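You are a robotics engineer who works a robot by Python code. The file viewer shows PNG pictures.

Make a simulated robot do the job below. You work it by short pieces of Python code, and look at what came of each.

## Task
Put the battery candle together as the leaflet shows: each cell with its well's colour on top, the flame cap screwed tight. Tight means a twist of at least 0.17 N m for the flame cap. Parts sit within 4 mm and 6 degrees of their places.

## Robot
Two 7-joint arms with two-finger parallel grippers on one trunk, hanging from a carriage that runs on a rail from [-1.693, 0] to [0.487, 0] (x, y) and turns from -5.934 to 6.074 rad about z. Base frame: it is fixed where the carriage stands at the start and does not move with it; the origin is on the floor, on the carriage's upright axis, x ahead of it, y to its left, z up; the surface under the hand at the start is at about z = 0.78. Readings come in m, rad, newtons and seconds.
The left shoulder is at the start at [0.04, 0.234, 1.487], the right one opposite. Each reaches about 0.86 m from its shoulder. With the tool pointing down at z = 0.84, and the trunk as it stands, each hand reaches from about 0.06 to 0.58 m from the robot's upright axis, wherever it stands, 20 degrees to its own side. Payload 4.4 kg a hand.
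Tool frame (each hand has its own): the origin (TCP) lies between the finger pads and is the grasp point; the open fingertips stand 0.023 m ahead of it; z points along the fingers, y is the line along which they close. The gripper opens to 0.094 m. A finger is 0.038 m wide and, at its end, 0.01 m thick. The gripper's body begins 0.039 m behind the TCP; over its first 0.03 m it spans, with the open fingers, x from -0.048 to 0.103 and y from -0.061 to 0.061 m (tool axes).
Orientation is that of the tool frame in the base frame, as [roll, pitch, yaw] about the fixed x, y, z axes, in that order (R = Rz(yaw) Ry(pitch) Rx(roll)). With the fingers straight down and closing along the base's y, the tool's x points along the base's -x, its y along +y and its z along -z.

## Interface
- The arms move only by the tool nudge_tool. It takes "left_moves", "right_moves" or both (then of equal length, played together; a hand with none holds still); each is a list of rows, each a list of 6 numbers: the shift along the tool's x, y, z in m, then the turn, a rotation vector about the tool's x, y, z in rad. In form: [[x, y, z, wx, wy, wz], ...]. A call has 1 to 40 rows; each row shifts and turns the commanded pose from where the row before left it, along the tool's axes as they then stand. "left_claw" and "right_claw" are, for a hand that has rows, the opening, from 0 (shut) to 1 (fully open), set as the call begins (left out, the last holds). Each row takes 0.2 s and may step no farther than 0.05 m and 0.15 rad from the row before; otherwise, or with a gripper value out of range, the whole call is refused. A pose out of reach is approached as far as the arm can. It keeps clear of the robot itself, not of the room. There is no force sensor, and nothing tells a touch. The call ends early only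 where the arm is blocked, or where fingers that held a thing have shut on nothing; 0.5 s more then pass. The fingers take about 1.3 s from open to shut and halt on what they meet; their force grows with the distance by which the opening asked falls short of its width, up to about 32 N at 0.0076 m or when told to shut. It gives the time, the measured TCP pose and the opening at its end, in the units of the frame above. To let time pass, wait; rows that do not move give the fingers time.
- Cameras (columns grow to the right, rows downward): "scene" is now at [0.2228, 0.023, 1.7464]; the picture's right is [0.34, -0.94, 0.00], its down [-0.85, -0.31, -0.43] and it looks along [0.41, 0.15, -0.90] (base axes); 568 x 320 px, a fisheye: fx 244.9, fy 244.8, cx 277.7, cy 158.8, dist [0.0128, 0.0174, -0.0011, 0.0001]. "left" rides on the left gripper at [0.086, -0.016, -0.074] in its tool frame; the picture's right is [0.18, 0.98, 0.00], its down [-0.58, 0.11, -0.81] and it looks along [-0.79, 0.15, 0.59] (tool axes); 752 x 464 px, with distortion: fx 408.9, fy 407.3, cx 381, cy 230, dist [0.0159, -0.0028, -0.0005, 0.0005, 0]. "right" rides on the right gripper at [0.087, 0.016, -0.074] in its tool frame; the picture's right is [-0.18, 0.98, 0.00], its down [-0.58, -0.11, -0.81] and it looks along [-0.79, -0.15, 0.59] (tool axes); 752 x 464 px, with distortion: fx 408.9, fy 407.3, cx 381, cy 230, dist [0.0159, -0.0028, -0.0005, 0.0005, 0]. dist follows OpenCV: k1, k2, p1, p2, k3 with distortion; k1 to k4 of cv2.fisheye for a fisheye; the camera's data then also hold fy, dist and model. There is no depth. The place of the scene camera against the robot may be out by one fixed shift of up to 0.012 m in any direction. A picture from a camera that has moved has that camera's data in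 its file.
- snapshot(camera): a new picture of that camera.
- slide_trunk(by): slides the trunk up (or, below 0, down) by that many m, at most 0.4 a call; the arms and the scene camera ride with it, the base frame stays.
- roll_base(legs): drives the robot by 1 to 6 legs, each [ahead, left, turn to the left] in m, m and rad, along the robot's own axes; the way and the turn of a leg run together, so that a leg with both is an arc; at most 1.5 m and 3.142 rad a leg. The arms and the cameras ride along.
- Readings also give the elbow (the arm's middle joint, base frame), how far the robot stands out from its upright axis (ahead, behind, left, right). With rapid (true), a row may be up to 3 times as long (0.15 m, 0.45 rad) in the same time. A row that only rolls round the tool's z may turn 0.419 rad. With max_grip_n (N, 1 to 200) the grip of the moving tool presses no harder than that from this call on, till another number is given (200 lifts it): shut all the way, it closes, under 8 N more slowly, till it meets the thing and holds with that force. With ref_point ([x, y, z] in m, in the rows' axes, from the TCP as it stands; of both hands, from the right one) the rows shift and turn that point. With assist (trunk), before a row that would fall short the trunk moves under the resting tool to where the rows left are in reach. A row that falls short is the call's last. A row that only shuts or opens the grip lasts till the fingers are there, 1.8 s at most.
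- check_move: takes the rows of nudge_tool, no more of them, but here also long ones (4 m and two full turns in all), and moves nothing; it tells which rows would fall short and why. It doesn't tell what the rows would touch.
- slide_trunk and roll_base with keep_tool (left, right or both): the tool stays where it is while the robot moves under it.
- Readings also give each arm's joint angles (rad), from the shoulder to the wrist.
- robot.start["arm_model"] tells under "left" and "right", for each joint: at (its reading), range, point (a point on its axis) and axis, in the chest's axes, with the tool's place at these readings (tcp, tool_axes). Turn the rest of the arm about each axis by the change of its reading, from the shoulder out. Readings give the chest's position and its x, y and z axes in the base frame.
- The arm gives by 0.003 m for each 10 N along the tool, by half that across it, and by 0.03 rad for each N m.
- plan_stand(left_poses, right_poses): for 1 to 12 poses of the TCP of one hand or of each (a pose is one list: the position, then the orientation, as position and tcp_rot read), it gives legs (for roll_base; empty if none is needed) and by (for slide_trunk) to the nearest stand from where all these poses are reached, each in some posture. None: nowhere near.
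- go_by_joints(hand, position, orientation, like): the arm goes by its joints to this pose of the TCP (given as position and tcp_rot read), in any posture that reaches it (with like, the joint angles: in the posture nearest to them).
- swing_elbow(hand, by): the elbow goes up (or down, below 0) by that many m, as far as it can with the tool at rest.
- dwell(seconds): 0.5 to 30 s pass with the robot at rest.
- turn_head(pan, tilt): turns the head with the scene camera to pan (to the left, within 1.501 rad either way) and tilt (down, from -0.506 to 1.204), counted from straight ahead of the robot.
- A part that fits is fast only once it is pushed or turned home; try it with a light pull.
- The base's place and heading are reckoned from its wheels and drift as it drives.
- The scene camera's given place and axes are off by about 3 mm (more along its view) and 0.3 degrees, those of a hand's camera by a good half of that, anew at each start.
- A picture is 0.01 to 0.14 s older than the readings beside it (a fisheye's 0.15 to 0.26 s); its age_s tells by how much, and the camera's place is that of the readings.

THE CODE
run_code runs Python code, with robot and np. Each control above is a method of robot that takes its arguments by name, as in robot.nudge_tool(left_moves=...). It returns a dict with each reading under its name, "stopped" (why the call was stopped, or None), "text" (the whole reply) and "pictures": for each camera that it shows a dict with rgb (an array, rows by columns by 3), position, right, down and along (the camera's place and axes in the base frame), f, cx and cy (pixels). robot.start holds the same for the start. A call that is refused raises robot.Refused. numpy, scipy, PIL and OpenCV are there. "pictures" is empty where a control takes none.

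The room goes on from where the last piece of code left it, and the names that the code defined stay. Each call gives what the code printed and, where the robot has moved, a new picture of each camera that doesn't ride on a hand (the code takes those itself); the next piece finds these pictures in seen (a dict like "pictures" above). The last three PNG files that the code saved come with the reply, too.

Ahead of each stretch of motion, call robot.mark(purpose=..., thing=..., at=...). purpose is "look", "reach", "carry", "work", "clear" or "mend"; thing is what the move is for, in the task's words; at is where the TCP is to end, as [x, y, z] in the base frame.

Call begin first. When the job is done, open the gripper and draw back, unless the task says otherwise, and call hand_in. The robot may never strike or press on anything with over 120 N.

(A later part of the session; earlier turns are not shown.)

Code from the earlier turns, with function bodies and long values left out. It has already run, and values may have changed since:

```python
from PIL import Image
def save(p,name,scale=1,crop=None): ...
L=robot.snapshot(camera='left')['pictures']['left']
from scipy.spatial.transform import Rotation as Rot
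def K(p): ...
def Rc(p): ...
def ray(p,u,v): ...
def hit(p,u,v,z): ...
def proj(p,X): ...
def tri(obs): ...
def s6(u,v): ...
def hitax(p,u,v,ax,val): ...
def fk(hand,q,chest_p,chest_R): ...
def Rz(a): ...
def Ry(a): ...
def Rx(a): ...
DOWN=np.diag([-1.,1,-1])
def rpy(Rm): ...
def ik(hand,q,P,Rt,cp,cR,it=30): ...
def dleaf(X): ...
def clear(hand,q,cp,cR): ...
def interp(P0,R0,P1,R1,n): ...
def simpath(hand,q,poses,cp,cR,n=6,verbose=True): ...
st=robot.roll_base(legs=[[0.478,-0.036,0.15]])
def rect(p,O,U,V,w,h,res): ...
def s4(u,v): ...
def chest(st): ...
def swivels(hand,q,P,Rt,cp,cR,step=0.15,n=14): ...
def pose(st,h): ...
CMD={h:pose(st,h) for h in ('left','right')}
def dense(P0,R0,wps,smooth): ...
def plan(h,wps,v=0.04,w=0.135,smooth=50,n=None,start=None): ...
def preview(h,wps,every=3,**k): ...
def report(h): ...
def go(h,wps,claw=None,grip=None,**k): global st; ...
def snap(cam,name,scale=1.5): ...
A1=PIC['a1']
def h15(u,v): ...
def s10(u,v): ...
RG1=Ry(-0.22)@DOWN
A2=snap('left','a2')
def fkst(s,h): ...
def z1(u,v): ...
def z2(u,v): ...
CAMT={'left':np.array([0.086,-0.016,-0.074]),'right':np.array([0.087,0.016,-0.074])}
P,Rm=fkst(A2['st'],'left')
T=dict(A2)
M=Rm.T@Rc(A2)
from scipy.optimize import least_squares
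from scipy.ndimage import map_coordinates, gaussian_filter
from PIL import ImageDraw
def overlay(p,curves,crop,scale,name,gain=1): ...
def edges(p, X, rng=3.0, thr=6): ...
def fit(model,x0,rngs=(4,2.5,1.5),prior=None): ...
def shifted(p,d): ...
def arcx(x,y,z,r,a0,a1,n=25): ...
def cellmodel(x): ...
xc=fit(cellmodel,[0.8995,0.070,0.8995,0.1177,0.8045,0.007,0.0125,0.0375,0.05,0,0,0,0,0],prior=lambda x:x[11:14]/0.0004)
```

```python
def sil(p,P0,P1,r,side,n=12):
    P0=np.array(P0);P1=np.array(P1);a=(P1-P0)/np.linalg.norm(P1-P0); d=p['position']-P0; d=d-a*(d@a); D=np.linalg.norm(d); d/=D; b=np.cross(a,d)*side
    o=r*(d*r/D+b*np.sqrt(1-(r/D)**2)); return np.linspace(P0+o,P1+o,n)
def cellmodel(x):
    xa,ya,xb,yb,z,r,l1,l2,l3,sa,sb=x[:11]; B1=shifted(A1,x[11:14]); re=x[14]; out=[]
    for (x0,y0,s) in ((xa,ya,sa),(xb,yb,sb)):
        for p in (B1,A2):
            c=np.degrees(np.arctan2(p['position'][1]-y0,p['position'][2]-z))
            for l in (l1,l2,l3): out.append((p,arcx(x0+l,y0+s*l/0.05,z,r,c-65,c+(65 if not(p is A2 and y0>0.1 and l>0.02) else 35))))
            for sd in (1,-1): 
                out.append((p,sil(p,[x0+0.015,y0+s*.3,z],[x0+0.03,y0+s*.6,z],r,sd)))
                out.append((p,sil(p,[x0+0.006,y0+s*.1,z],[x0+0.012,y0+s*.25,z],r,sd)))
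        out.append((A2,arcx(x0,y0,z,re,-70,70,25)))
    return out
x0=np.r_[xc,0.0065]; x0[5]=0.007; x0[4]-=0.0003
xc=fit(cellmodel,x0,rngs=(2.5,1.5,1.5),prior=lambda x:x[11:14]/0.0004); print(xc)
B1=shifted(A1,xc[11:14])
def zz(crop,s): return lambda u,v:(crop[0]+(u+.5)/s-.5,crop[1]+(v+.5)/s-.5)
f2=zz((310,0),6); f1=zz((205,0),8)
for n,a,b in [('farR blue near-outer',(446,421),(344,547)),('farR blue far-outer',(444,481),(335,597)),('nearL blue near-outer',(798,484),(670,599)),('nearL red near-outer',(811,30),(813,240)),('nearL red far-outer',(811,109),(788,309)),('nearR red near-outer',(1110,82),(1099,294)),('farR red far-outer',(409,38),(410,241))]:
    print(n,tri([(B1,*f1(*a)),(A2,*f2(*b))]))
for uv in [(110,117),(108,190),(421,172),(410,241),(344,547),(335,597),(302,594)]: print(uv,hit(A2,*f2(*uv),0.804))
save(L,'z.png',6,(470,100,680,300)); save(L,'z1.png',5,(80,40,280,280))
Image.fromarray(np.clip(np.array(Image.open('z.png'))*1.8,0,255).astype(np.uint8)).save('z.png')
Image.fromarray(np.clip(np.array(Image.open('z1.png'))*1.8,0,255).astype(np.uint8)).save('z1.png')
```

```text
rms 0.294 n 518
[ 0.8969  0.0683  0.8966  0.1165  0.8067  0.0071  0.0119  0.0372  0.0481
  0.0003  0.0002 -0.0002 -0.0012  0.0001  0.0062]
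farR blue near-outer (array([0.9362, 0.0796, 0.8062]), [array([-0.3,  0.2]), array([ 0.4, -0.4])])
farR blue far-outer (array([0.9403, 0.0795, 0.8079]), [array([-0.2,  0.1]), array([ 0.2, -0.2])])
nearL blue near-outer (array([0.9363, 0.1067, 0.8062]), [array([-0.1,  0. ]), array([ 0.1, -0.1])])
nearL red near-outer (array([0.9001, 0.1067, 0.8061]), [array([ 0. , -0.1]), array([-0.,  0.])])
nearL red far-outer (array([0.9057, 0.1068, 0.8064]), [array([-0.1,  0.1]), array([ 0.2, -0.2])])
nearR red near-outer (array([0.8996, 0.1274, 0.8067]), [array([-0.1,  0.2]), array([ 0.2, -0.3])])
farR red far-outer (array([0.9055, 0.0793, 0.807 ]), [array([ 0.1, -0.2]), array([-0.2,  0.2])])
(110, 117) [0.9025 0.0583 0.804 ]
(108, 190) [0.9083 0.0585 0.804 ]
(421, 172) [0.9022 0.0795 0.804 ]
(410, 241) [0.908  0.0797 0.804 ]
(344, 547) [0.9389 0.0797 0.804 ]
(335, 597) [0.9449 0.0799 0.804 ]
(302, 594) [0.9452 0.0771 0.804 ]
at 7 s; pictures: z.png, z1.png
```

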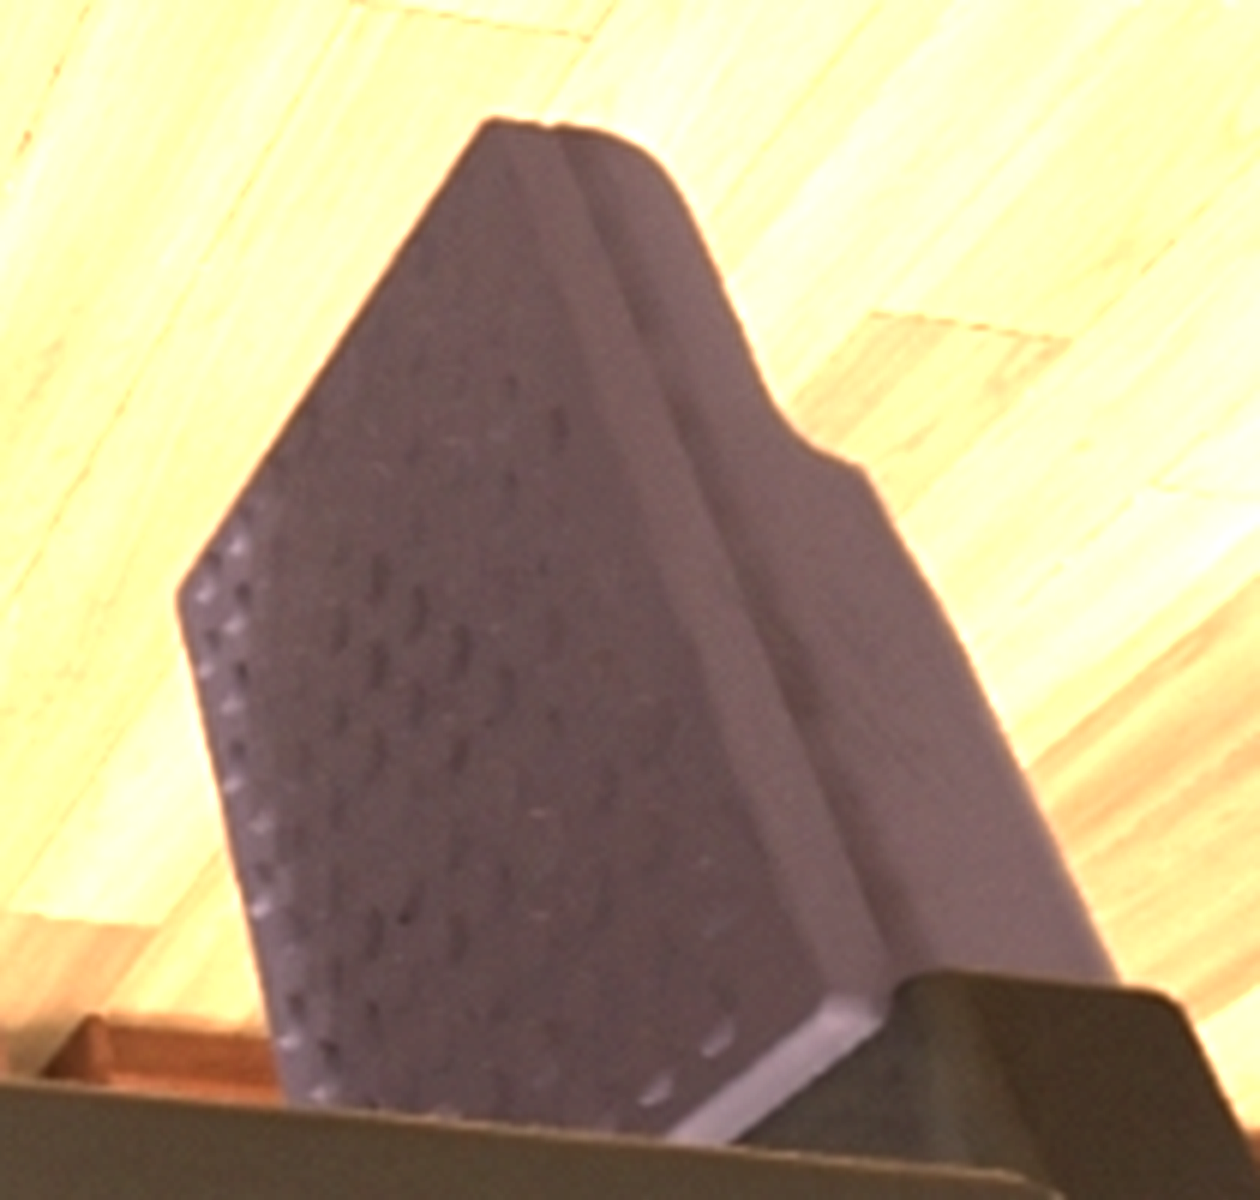

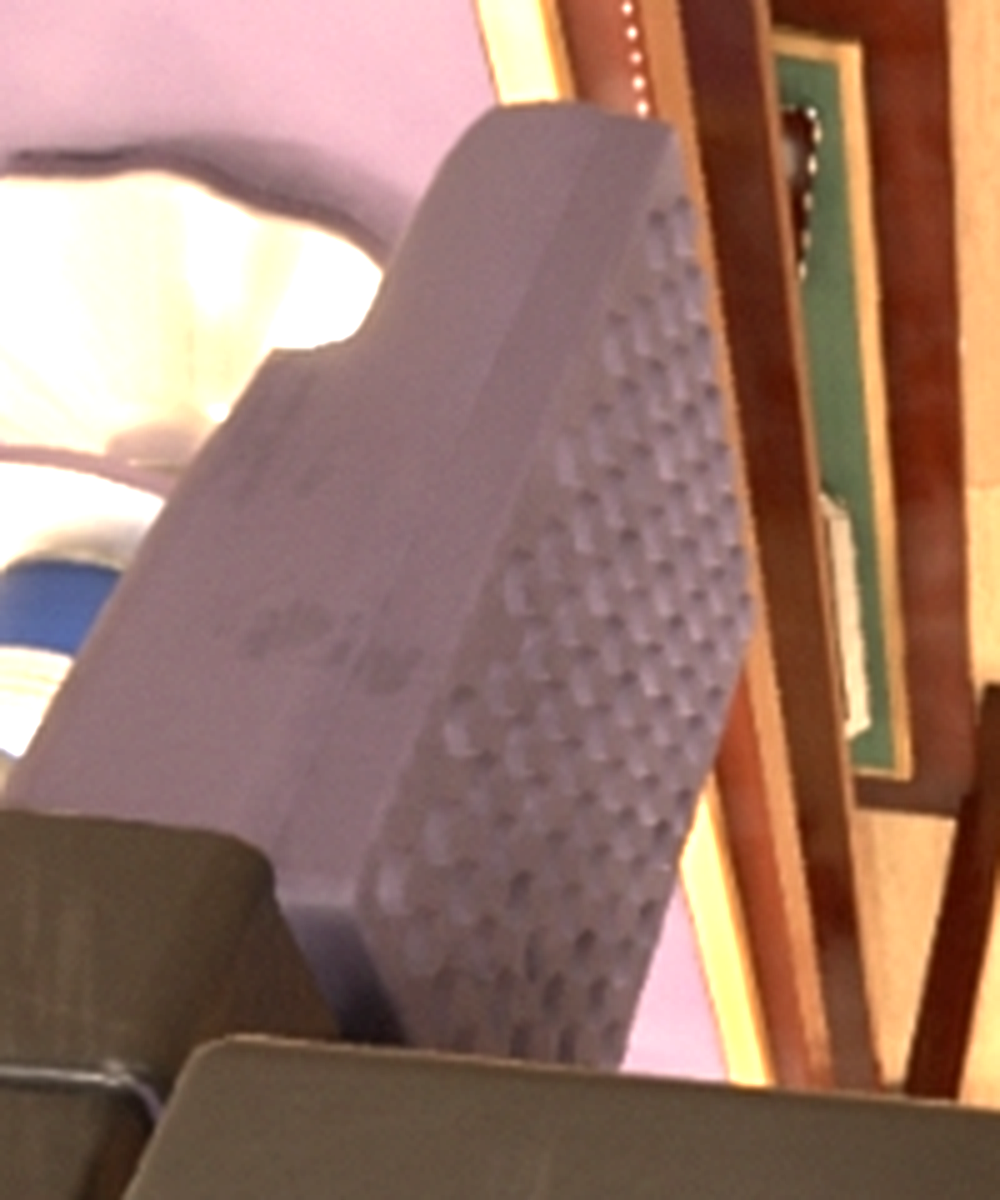

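```python
MC={'left':Rot.from_matrix([fkst(p['st'],'left')[1].T@Rc(p) for p in (L,A1,A2)]).mean().as_matrix()}
def toolcam(p,h,pos):
    T=dict(p); T['position']=np.array(pos,float); T['right'],T['down'],T['along']=MC[h].T; return T
g1=zz((470,100),6); g2=zz((80,40),5)
for n,a,b in [('tip+x',(488,118),(674,123)),('tip-x',(175,595),(756,625)),('base+x',(822,1005),(360,905))]:
    print(n,tri([(toolcam(L,'left',CAMT['left']-[0,0.04715,0]),*g1(*a)),(toolcam(L,'left',CAMT['left']+[0,0.04715,0]),*g2(*b))]))
```

```text
tip+x (array([0.0189, 0.    , 0.0232]), [array([ 0.1, -0.5]), array([-0. ,  0.5])])
tip-x (array([-0.018 ,  0.0001,  0.0237]), [array([ 0. , -0.1]), array([-0. ,  0.1])])
base+x (array([ 0.0183,  0.0002, -0.0271]), [array([-0. ,  0.4]), array([ 0.1, -0.5])])
at 7 s; pictures: none, as the robot has not moved
```

```python
def off(p,h='left'):
    # commanded frame minus picture frame
    P,Rm=p['cmd'][h]; return P+Rm@CAMT[h]-p['position']
print(off(A1),off(A2))
robot.mark(purpose='reach',thing='cell for the red well',at=[0.887,0.068,0.832])
go('left',[(np.array([0.8867,0.0684,0.841])+off(A2),DOWN)],claw=0.26,v=0.02,w=0.08)
A3=snap('left','a3'); print(off(A3))
def cell1model(x,p=None):
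    x0,y0,z,s=x; out=[]; c=np.degrees(np.arctan2(p['position'][1]-y0,p['position'][2]-z))
    for l in (0.0119,0.0372,0.0481): out.append((p,arcx(x0+l,y0+s*l/0.05,z,0.0071,c-55,c+55)))
    for sd in (1,-1): out.append((p,sil(p,[x0+0.004,y0+s*.08,z],[x0+0.045,y0+s*.9,z],0.0071,sd,30)))
    out.append((p,arcx(x0,y0,z,0.0062,-70,70,25))); return out
x3=fit(lambda x:cell1model(x,A3),np.r_[np.array([0.8969,0.0683,0.8067])+off(A2)-off(A3),0.0003],rngs=(6,4,2,1.5)); print(x3,x3[:3]+off(A3))
overlay(A3,[X for p,X in cell1model(x3,A3)],(290,70,470,280),5,'z.png')
```

```text
[-0.0014  0.0009 -0.0018] [ 0.0016  0.0002 -0.0025]
left t 7.9 stopped None pos [0.8893 0.0676 0.8409] err mm [ 1.  -1.   2.4] rot err [-0.0016 -0.005   0.0026] open 0.024 q [0.382, -0.016, -0.916, 0.934, 0.309, -1.199, 0.623] elbow [0.6473, 0.2282, 1.1464]
[-0.002   0.0019 -0.003 ]
rms 0.355 n 152
[0.8988 0.0682 0.807  0.0003] [0.8969 0.0701 0.804 ]
at 8 s; pictures: scene, a3.png, z.png
```

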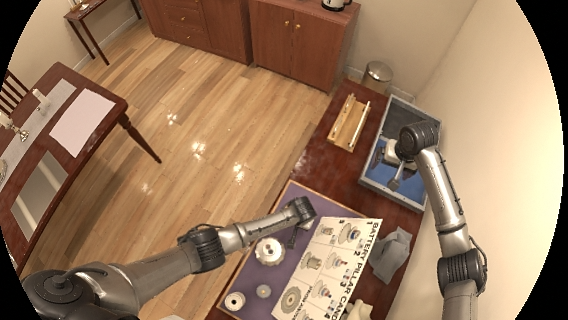

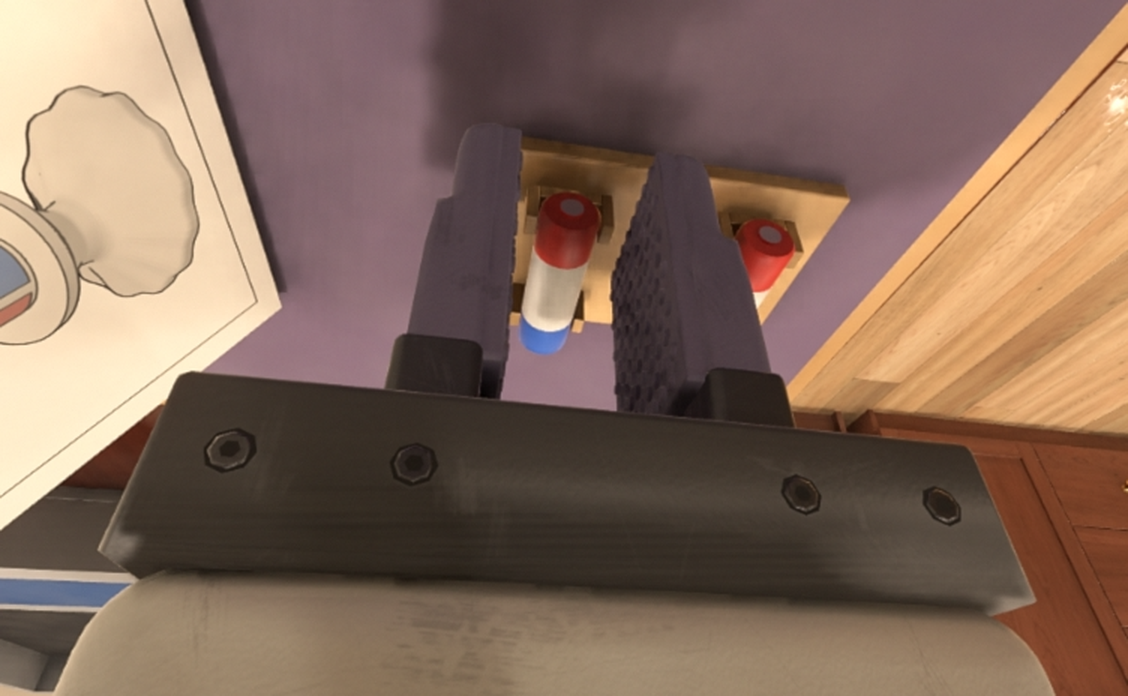

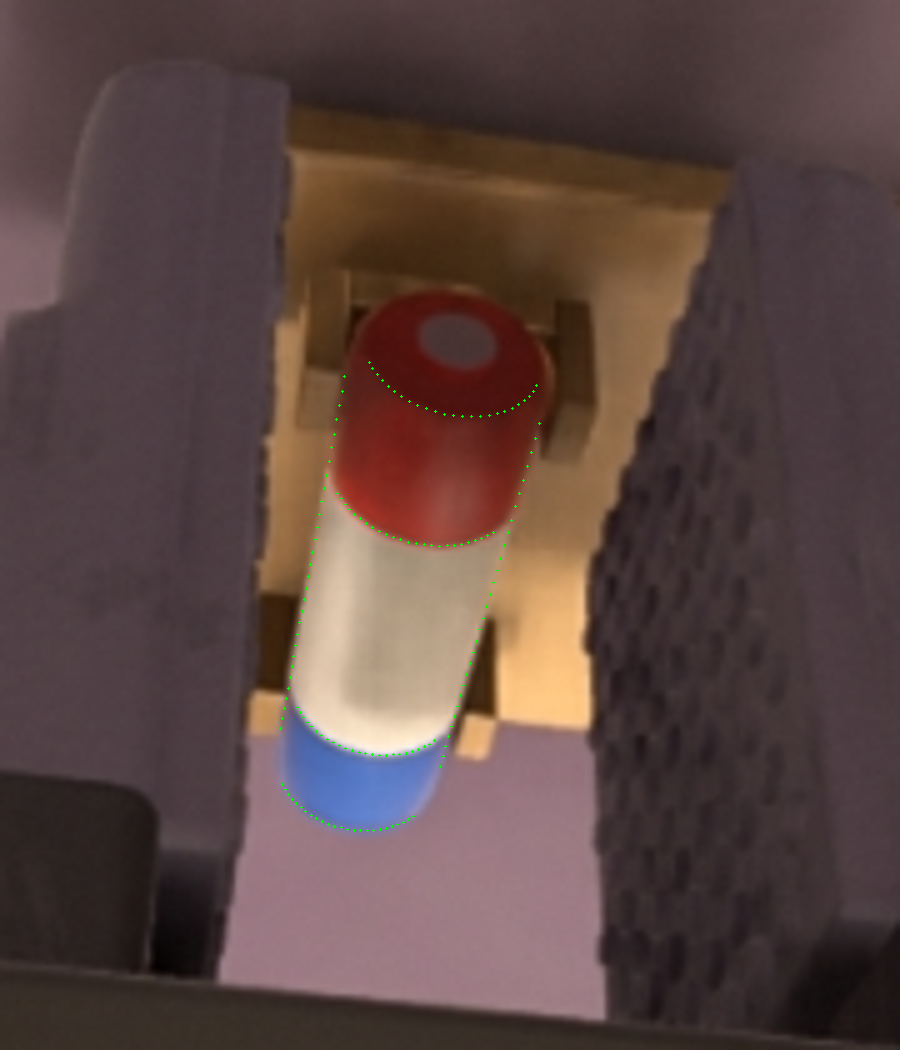

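```python
def allmodel(x):
    xa,ya,xb,yb,z,r,l1,l2,l3,sa,sb,re=x[:12]; B1=shifted(A1,x[12:15]); B2=shifted(A2,x[15:18]); B3=shifted(A3,x[18:21]); out=[]
    for (x0,y0,s) in ((xa,ya,sa),(xb,yb,sb)):
        for p in (B1,B2,B3):
            if p is not B1: out.append((p,arcx(x0,y0,z,re,-70,70,25)))
            if p is B3 and y0>0.1: continue
            c=np.degrees(np.arctan2(p['position'][1]-y0,p['position'][2]-z))
            for l in (l1,l2,l3): out.append((p,arcx(x0+l,y0+s*l/0.05,z,r,c-60,c+(60 if not(p is B2 and y0>0.1 and l>0.02) else 35))))
            for sd in (1,-1): 
                out.append((p,sil(p,[x0+0.015,y0+s*.3,z],[x0+0.03,y0+s*.6,z],r,sd)))
                out.append((p,sil(p,[x0+0.006,y0+s*.1,z],[x0+0.012,y0+s*.25,z],r,sd)))
    return out
xa=fit(allmodel,np.r_[xc[:11],xc[14],xc[11:14],0,0,0,-0.0019,0.0001,-0.0003],rngs=(2,1.5,1.5),prior=lambda x:x[12:]/0.001); print(xa)
Bs=[shifted(p,xa[12+3*i:15+3*i]) for i,p in enumerate((A1,A2,A3))]; f3=zz((290,70),5)
for n,a,b,c in [('blue near-outer',(446,421),(344,547),(496,717)),('blue far-outer',(444,481),(335,597),(488,760)),('red far-outer',(409,38),(410,241),(584,465))]:
    print(n,tri([(Bs[0],*f1(*a)),(Bs[1],*f2(*b)),(Bs[2],*f3(*c))]))
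print(hit(Bs[2],*f3(598,407),xa[4]),hit(Bs[1],*f2(421,172),xa[4]))
print('tcp now',Bs[2]['position']-Rc(A3)@MC['left'].T@CAMT['left'], 'cmd',CMD['left'][0], 'fk',fkst(st,'left')[0])
print(Rot.from_matrix(Rc(A3)@MC['left'].T@DOWN.T).as_rotvec(),Rot.from_matrix(fkst(st,'left')[1]@DOWN.T).as_rotvec())
```

```text
rms 0.296 n 688
[ 0.8972  0.0684  0.8968  0.1166  0.8068  0.0071  0.012   0.0372  0.0481
  0.0003  0.0002  0.0063  0.     -0.0011  0.0003  0.0005  0.0001  0.
 -0.0014  0.0002 -0.0004]
blue near-outer (array([0.9367, 0.0796, 0.8064]), [array([-0.4,  0.4]), array([ 0.1, -0.2]), array([ 0.5, -0.4])])
blue far-outer (array([0.9406, 0.0796, 0.8081]), [array([-0.3,  0.2]), array([ 0.1, -0.1]), array([ 0.3, -0.2])])
red far-outer (array([0.9056, 0.0795, 0.8074]), [array([ 0.1, -0.3]), array([0.1, 0.2]), array([-0.2,  0.1])])
[0.9003 0.0794 0.8068] [0.9004 0.0793 0.8068]
tcp now [0.8892 0.067  0.8414] cmd [0.8883 0.0686 0.8385] fk [0.8889 0.0683 0.8402]
[ 0.0006 -0.0033  0.0004] [ 0.0002 -0.0048  0.0011]
at 8 s; pictures: none, as the robot has not moved
```

```python
def rel(h,d,Rt=None): return (CMD[h][0]+np.array(d,float),CMD[h][1] if Rt is None else Rt)
def claw(h,c,grip=None):
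    global st
    a={h+'_moves':[[0]*6],h+'_claw':c}
    if grip is not None: a['max_grip_n']=grip
    st=robot.nudge_tool(**a); report(h)
go('left',[rel('left',[-0.002,0.0014,-0.010])],v=0.006)
claw('left',0,grip=12)
A4=snap('left','a4')
def tcp_of(p,h='left'): 
    Rm=Rc(p)@MC[h].T; return p['position']-Rm@CAMT[h],Rm
print(tcp_of(A4)[0],fkst(st,'left')[0])
overlay(A4,[X for p,X in cell1model([0.8972,0.0684,0.8068,0.0003],A4)],(290,70,470,280),5,'z.png',1.4)
```

```text
left t 8.6 stopped None pos [0.8844 0.0693 0.8295] err mm [-1.9 -0.7  1. ] rot err [-0.0004 -0.004   0.0026] open 0.024 q [0.38, -0.024, -0.916, 0.888, 0.307, -1.161, 0.614] elbow [0.642, 0.2256, 1.146]
left t 9.9 stopped None pos [0.8865 0.0707 0.8297] err mm [0.2 0.7 1.2] rot err [-0.0036  0.005   0.0036] open 0.0204 q [0.384, -0.026, -0.913, 0.883, 0.316, -1.164, 0.607] elbow [0.6489, 0.2264, 1.1507]
[0.8854 0.0697 0.831 ] [0.886  0.071  0.8293]
at 10 s; pictures: scene, a4.png, z.png
```

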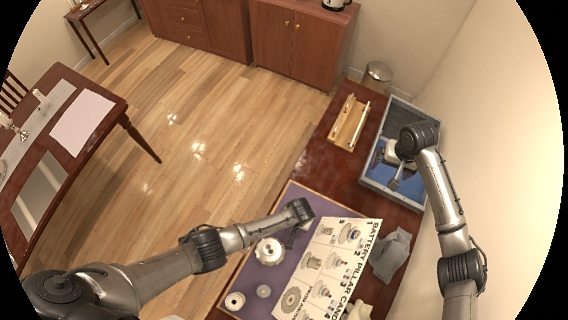

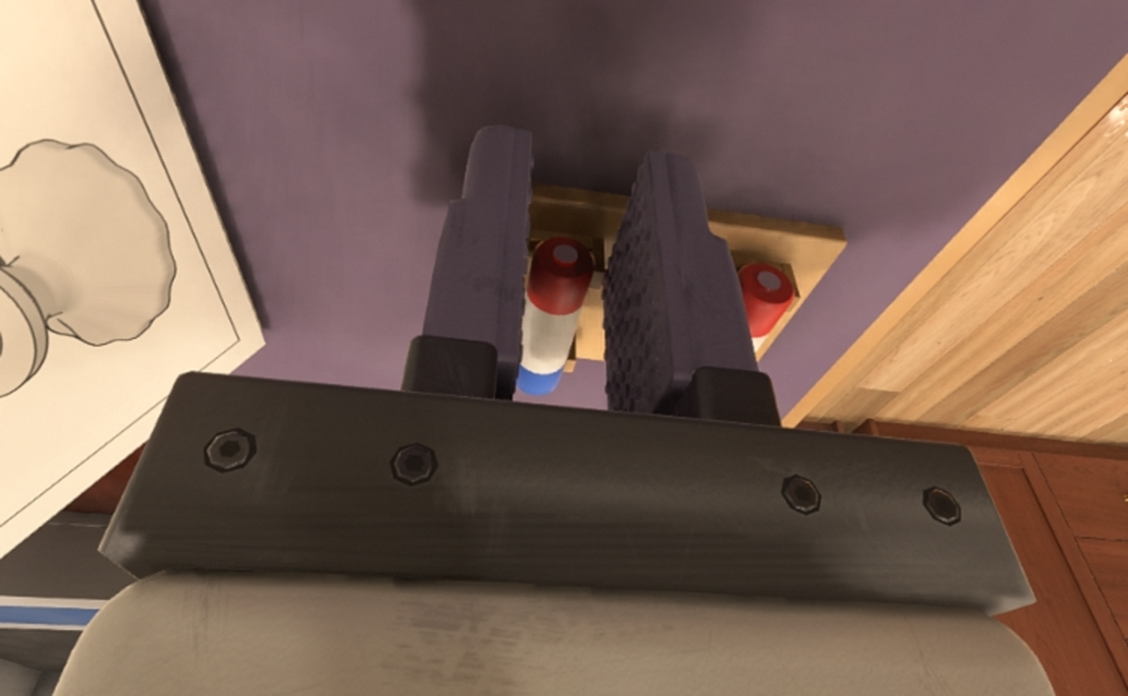

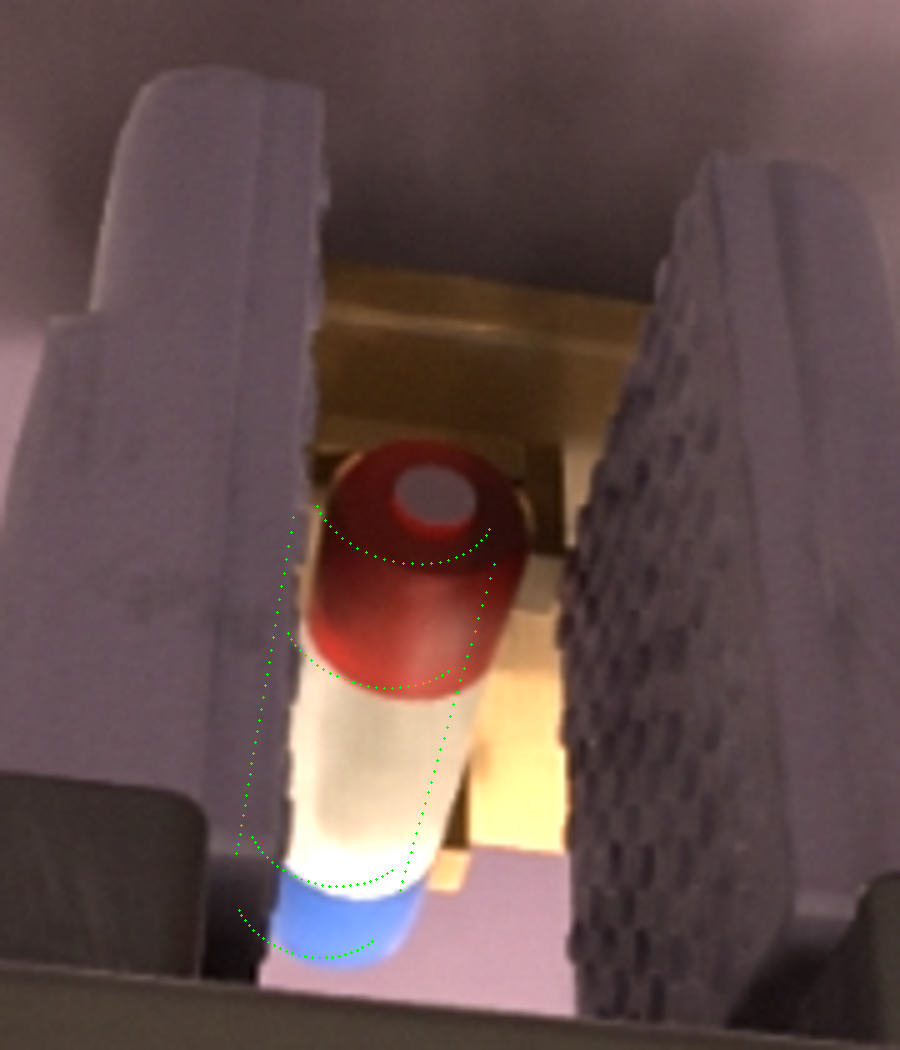

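```python
def cellvis(x,p,other=True,dx=0):
    x0,y0,z=x[:3]; s=0.0003; out=[]; c=np.degrees(np.arctan2(p['position'][1]-y0,p['position'][2]-z))
    for l in (0.012,0.0372,0.0481): out.append((p,arcx(x0+l,y0+s*l/0.05,z,0.0071,c-35,c+60)))
    out.append((p,sil(p,[x0+0.008,y0+s*.16,z],[x0+0.045,y0+s*.9,z],0.0071,-1,30)))
    out.append((p,arcx(x0,y0,z,0.0063,-50,70,25)))
    if other: out.append((p,arcx(x0-0.0004+dx,y0+0.0482,z,0.0063,-50,70,25)))
    return out
x4=fit(lambda x:cellvis(x,A4),[0.8972,0.0702,0.807],rngs=(3,2,1.5)); print(x4, x4-tcp_of(A4)[0])
overlay(A4,[X for p,X in cellvis(x4,A4)],(320,110,580,280),5,'z.png',1.4)
for p,uv in ((A1,(186,78)),(A2,(287,120)),(A3,(281,308)),(A4,(266,343))): print(hit(p,*h15(*uv),0.795))
```

```text
rms 0.224 n 143
[0.8971 0.0702 0.8077] [ 0.0116  0.0006 -0.0234]
[ 0.9617 -0.0085  0.795 ]
[ 0.9617 -0.0093  0.795 ]
[ 0.9642 -0.0101  0.795 ]
[ 0.9626 -0.0092  0.795 ]
at 10 s; pictures: z.png
```

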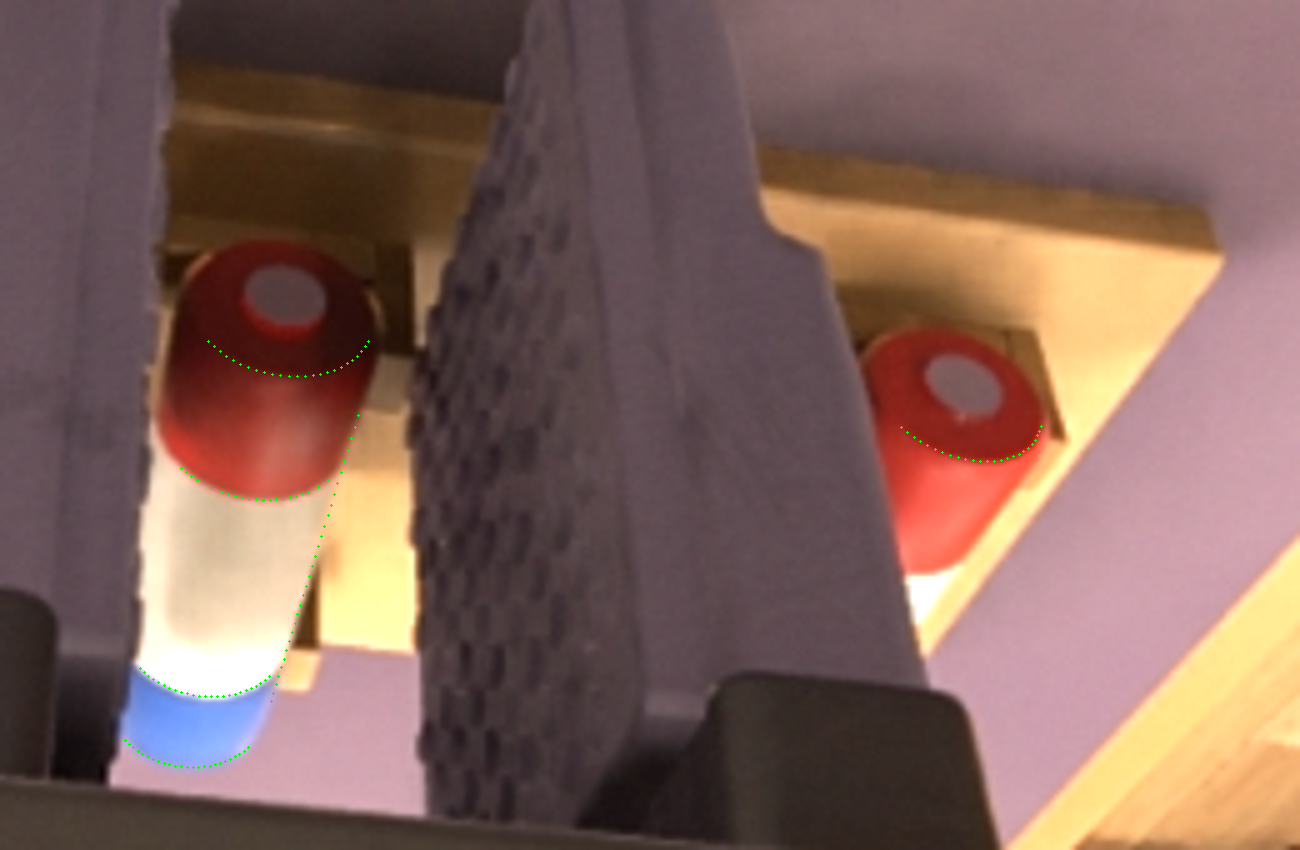

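```python
robot.mark(purpose='mend',thing='cell for the red well',at=[0.887,0.070,0.832])
claw('left',0.255)
go('left',[rel('left',[0.0012,0.0003,0.002])],v=0.006)
claw('left',0,grip=12)
A5=snap('left','a5')
print(tcp_of(A5)[0],fkst(st,'left')[0])
overlay(A5,[X for p,X in cellvis(x4,A5)],(320,110,580,280),5,'z.png',1.4)
```

```text
left t 10.5 stopped None pos [0.8865 0.0707 0.8297] err mm [0.2 0.7 1.2] rot err [-0.0036  0.005   0.0036] open 0.0245 q [0.384, -0.026, -0.913, 0.883, 0.316, -1.164, 0.607] elbow [0.6489, 0.2264, 1.1507]
left t 11.1 stopped None pos [0.8869 0.0706 0.8312] err mm [-0.6  0.3  0.7] rot err [-0.0036  0.003   0.0036] open 0.0245 q [0.384, -0.023, -0.911, 0.894, 0.316, -1.171, 0.607] elbow [0.6478, 0.2267, 1.1479]
left t 12.2 stopped None pos [0.887  0.0706 0.8312] err mm [-0.5  0.3  0.7] rot err [-0.0036  0.003   0.0036] open 0.0203 q [0.384, -0.023, -0.911, 0.892, 0.316, -1.171, 0.607] elbow [0.6471, 0.2273, 1.1446]
[0.8878 0.0692 0.8325] [0.8878 0.0705 0.831 ]
at 12 s; pictures: scene, a5.png, z.png
```

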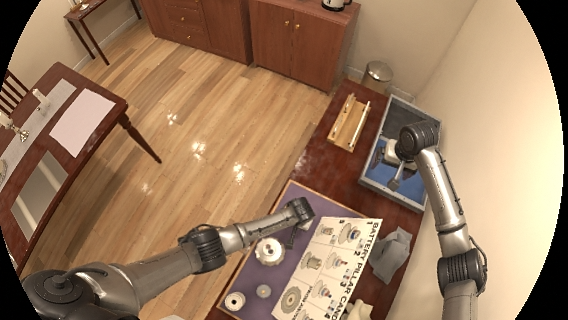

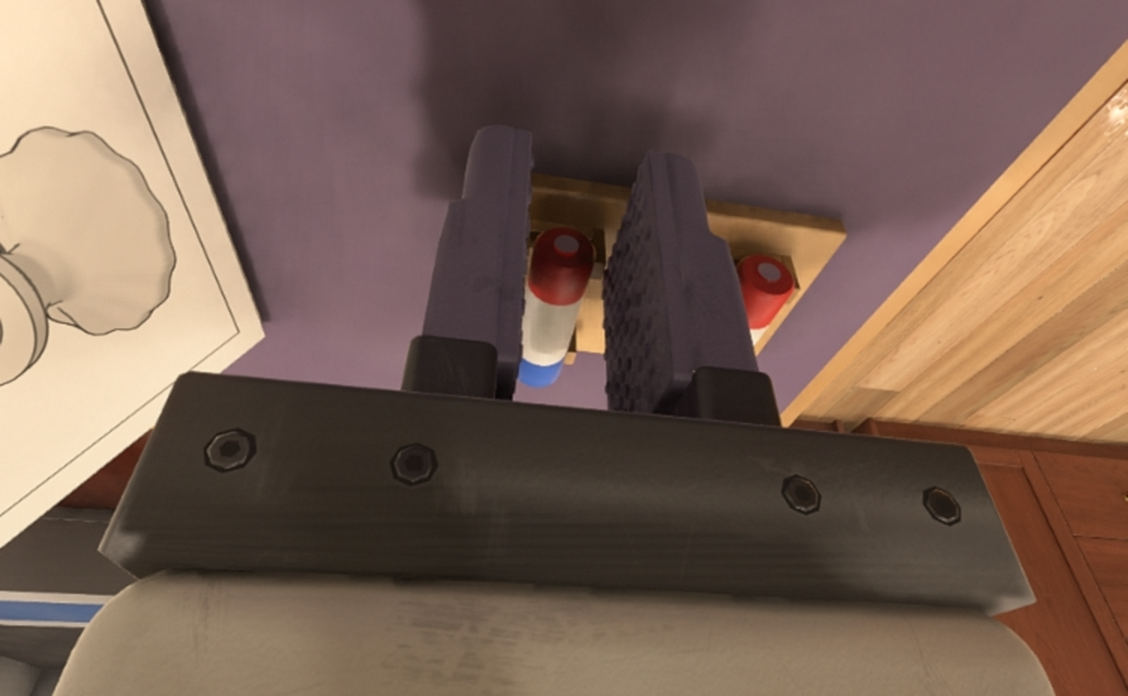

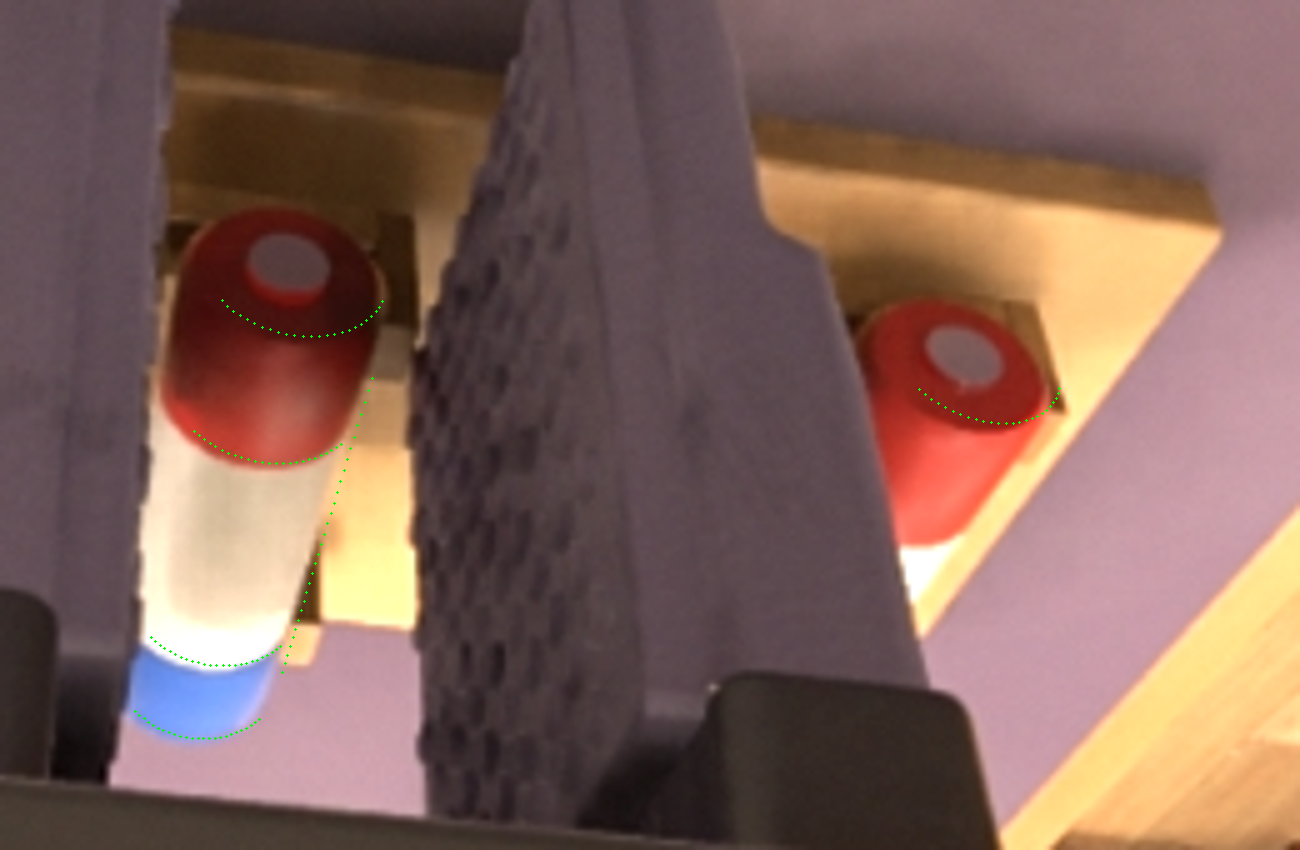

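```python
claw('left',0.25)
go('left',[rel('left',[-0.0005,0.0,0.0025])],v=0.006)
claw('left',0,grip=10)
A6=snap('left','a6')
print(tcp_of(A6)[0],fkst(st,'left')[0])
overlay(A6,[X for p,X in cellvis(x4,A6)],(320,110,580,280),5,'z.png',1.4)
```

```text
left t 12.8 stopped None pos [0.887  0.0706 0.8312] err mm [-0.5  0.3  0.7] rot err [-0.0036  0.003   0.0036] open 0.0235 q [0.384, -0.023, -0.911, 0.892, 0.316, -1.171, 0.607] elbow [0.6471, 0.2273, 1.1446]
left t 13.4 stopped None pos [0.8877 0.0706 0.8345] err mm [0.7 0.3 1.5] rot err [-0.0036  0.003   0.0036] open 0.0235 q [0.382, -0.019, -0.911, 0.908, 0.316, -1.18, 0.609] elbow [0.6471, 0.2279, 1.1496]
left t 14.9 stopped None pos [0.8877 0.0706 0.8344] err mm [0.7 0.3 1.4] rot err [-0.0036  0.003   0.0036] open 0.0125 q [0.382, -0.019, -0.911, 0.908, 0.316, -1.18, 0.609] elbow [0.6471, 0.2279, 1.1496]
[0.8872 0.0698 0.8358] [0.8881 0.0698 0.8338]
at 15 s; pictures: scene, a6.png, z.png
```

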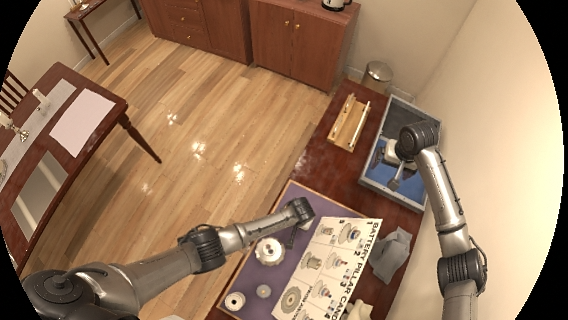

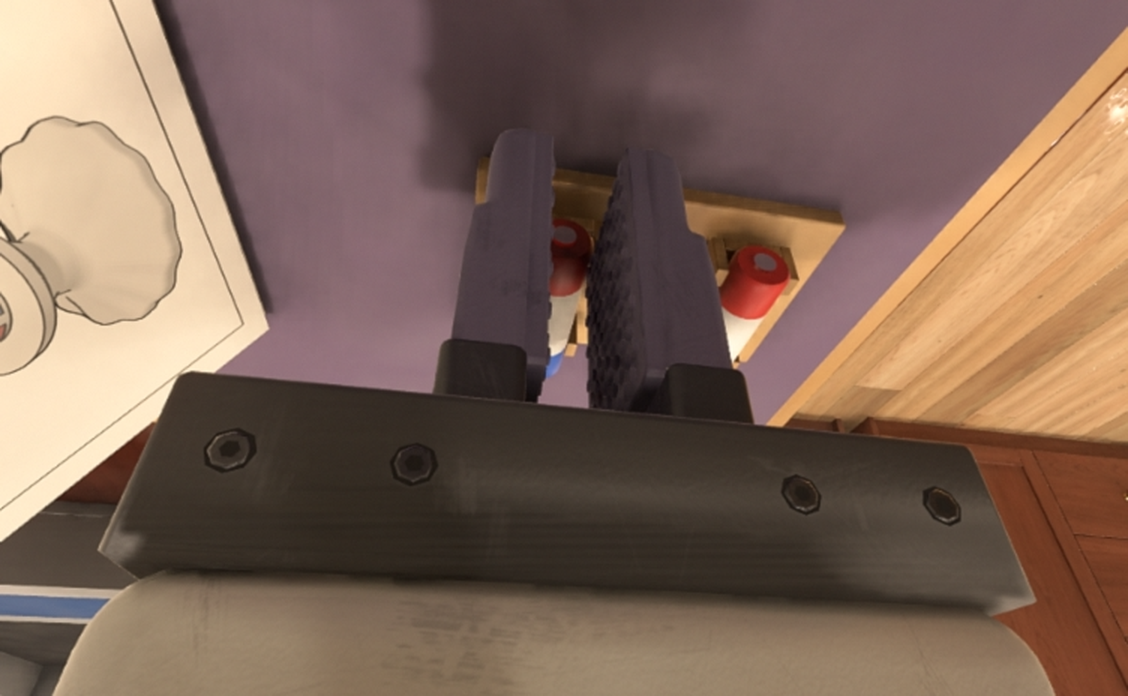

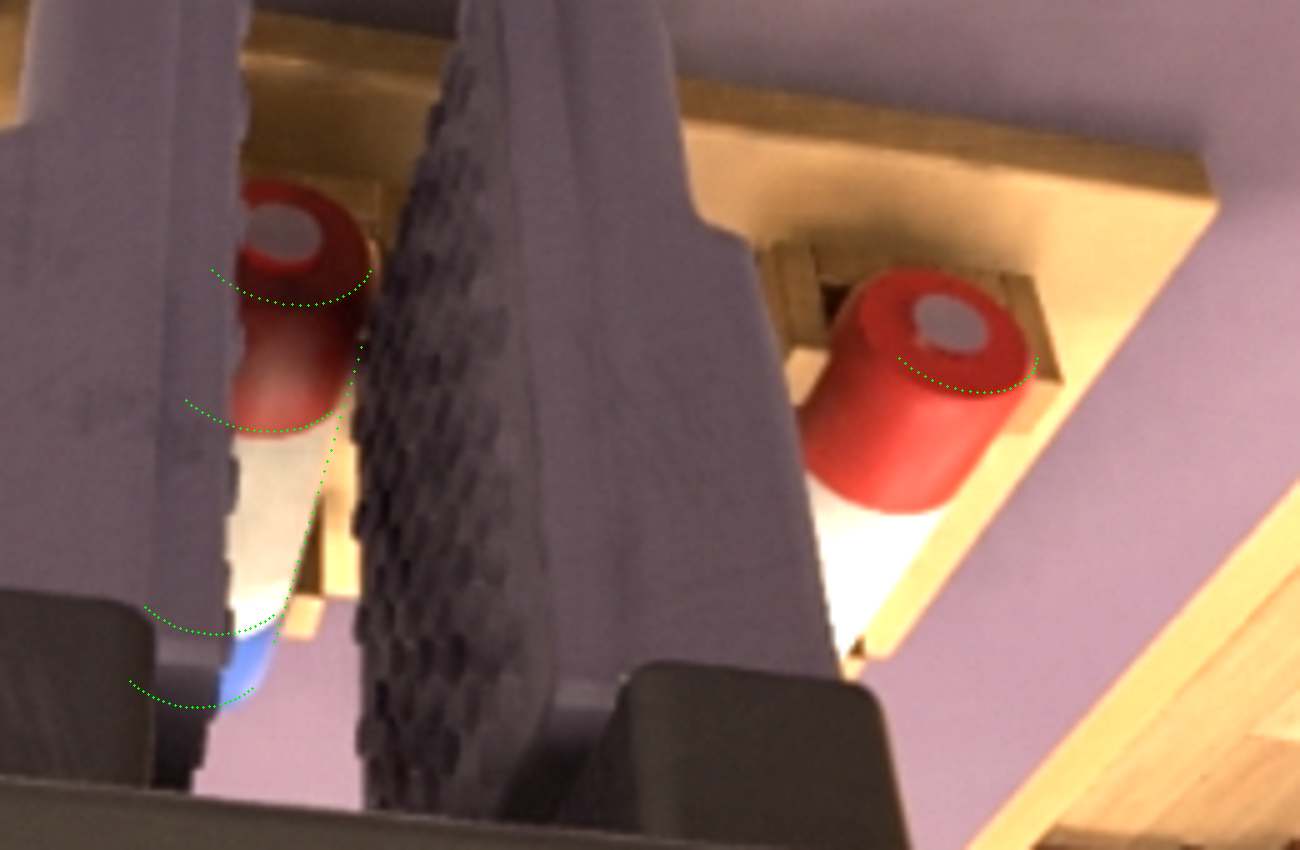

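```python
robot.mark(purpose='work',thing='cell for the red well',at=[0.881,0.070,0.834])
go('left',[rel('left',[-0.0068,0,0])],v=0.004)
A7=snap('left','a7')
print(tcp_of(A7)[0],fkst(st,'left')[0])
overlay(A7,[X for p,X in cellvis(x4-[0.0068,0,0],A7,dx=0.0068)],(320,110,580,280),5,'z.png',1.4)
```

```text
left t 15.8 stopped None pos [0.881  0.0706 0.8352] err mm [0.8 0.3 2.2] rot err [-0.0036  0.005   0.0036] open 0.0125 q [0.374, 0.003, -0.942, 0.946, 0.33, -1.19, 0.637] elbow [0.6381, 0.2363, 1.1418]
[0.8803 0.0701 0.8356] [0.8806 0.0701 0.8344]
at 16 s; pictures: scene, a7.png, z.png
```

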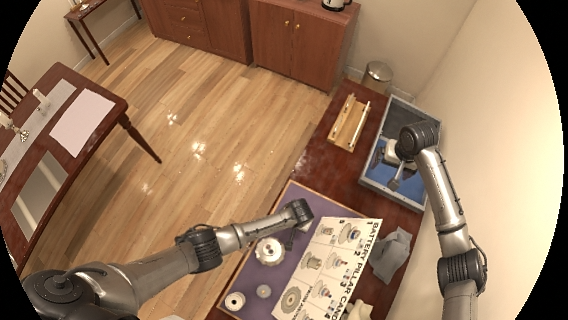

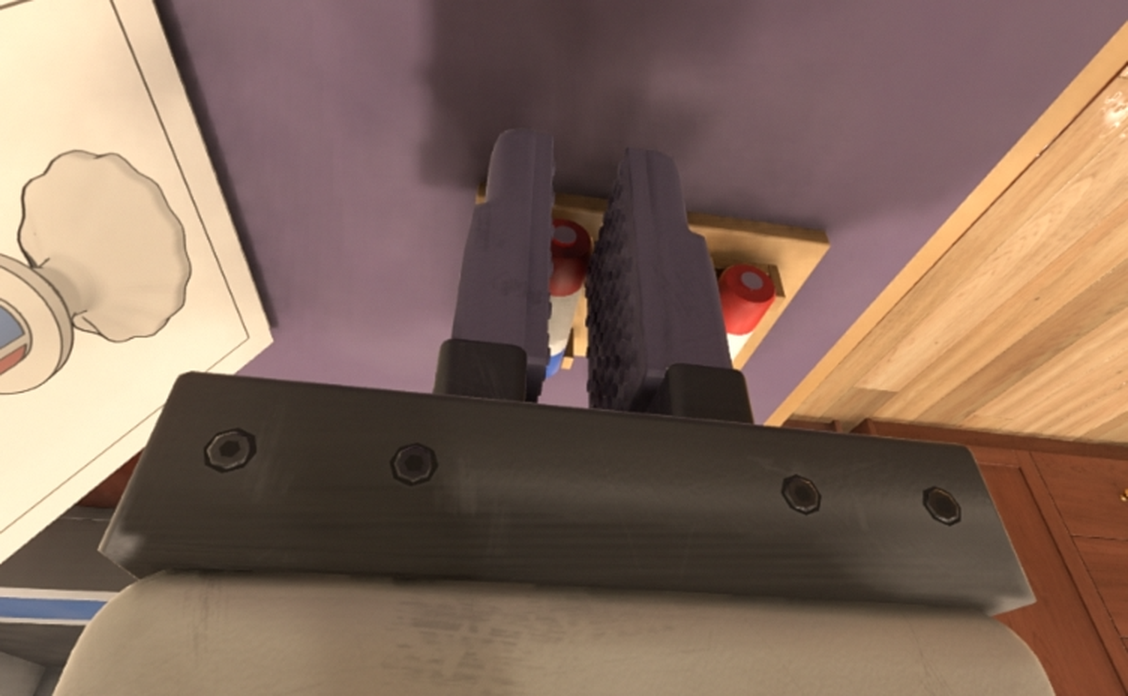

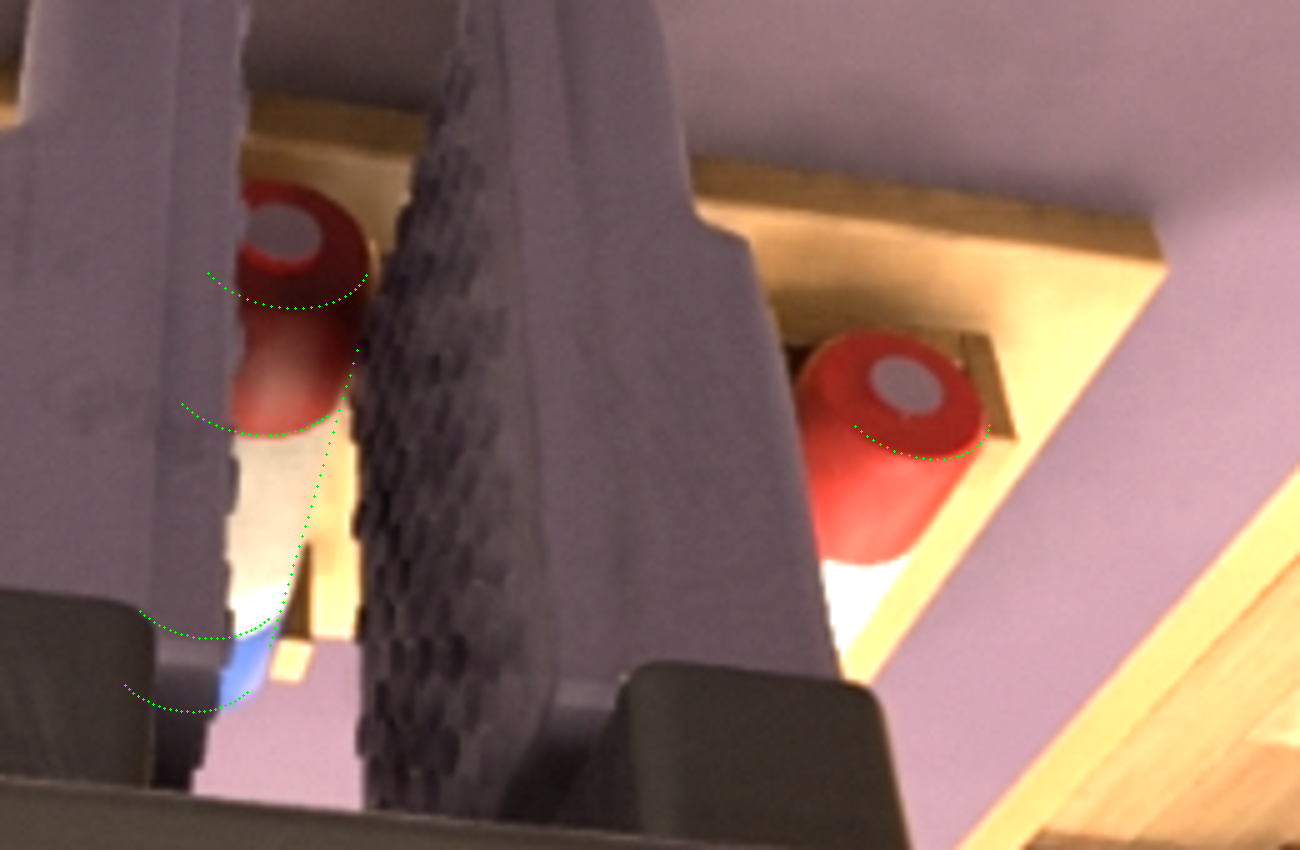

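```python
robot.mark(purpose='reach',thing='cell for the red well',at=[0.879,0.070,0.825])
claw('left',0.2)
go('left',[rel('left',[-0.002,0,-0.0005]),rel('left',[-0.002,0,-0.0105])],v=0.005,smooth=0)
A8=snap('left','a8')
print(tcp_of(A8)[0],fkst(st,'left')[0])
overlay(A8,[X for p,X in cellvis(x4-[0.0068,0,0],A8,dx=0.0068)],(320,110,580,280),5,'z.png',1.4)
```

```text
left t 16.5 stopped None pos [0.881  0.0706 0.8352] err mm [0.8 0.3 2.2] rot err [-0.0036  0.005   0.0036] open 0.0183 q [0.374, 0.002, -0.942, 0.946, 0.33, -1.19, 0.637] elbow [0.6381, 0.2363, 1.1418]
left t 17.7 stopped None pos [0.8792 0.0704 0.8231] err mm [1.  0.1 0.6] rot err [-0.0036  0.003   0.0036] open 0.0183 q [0.379, -0.016, -0.941, 0.885, 0.328, -1.147, 0.625] elbow [0.6402, 0.2274, 1.1482]
[0.8795 0.0702 0.8254] [0.8799 0.0698 0.8237]
at 18 s; pictures: scene, a8.png, z.png
```

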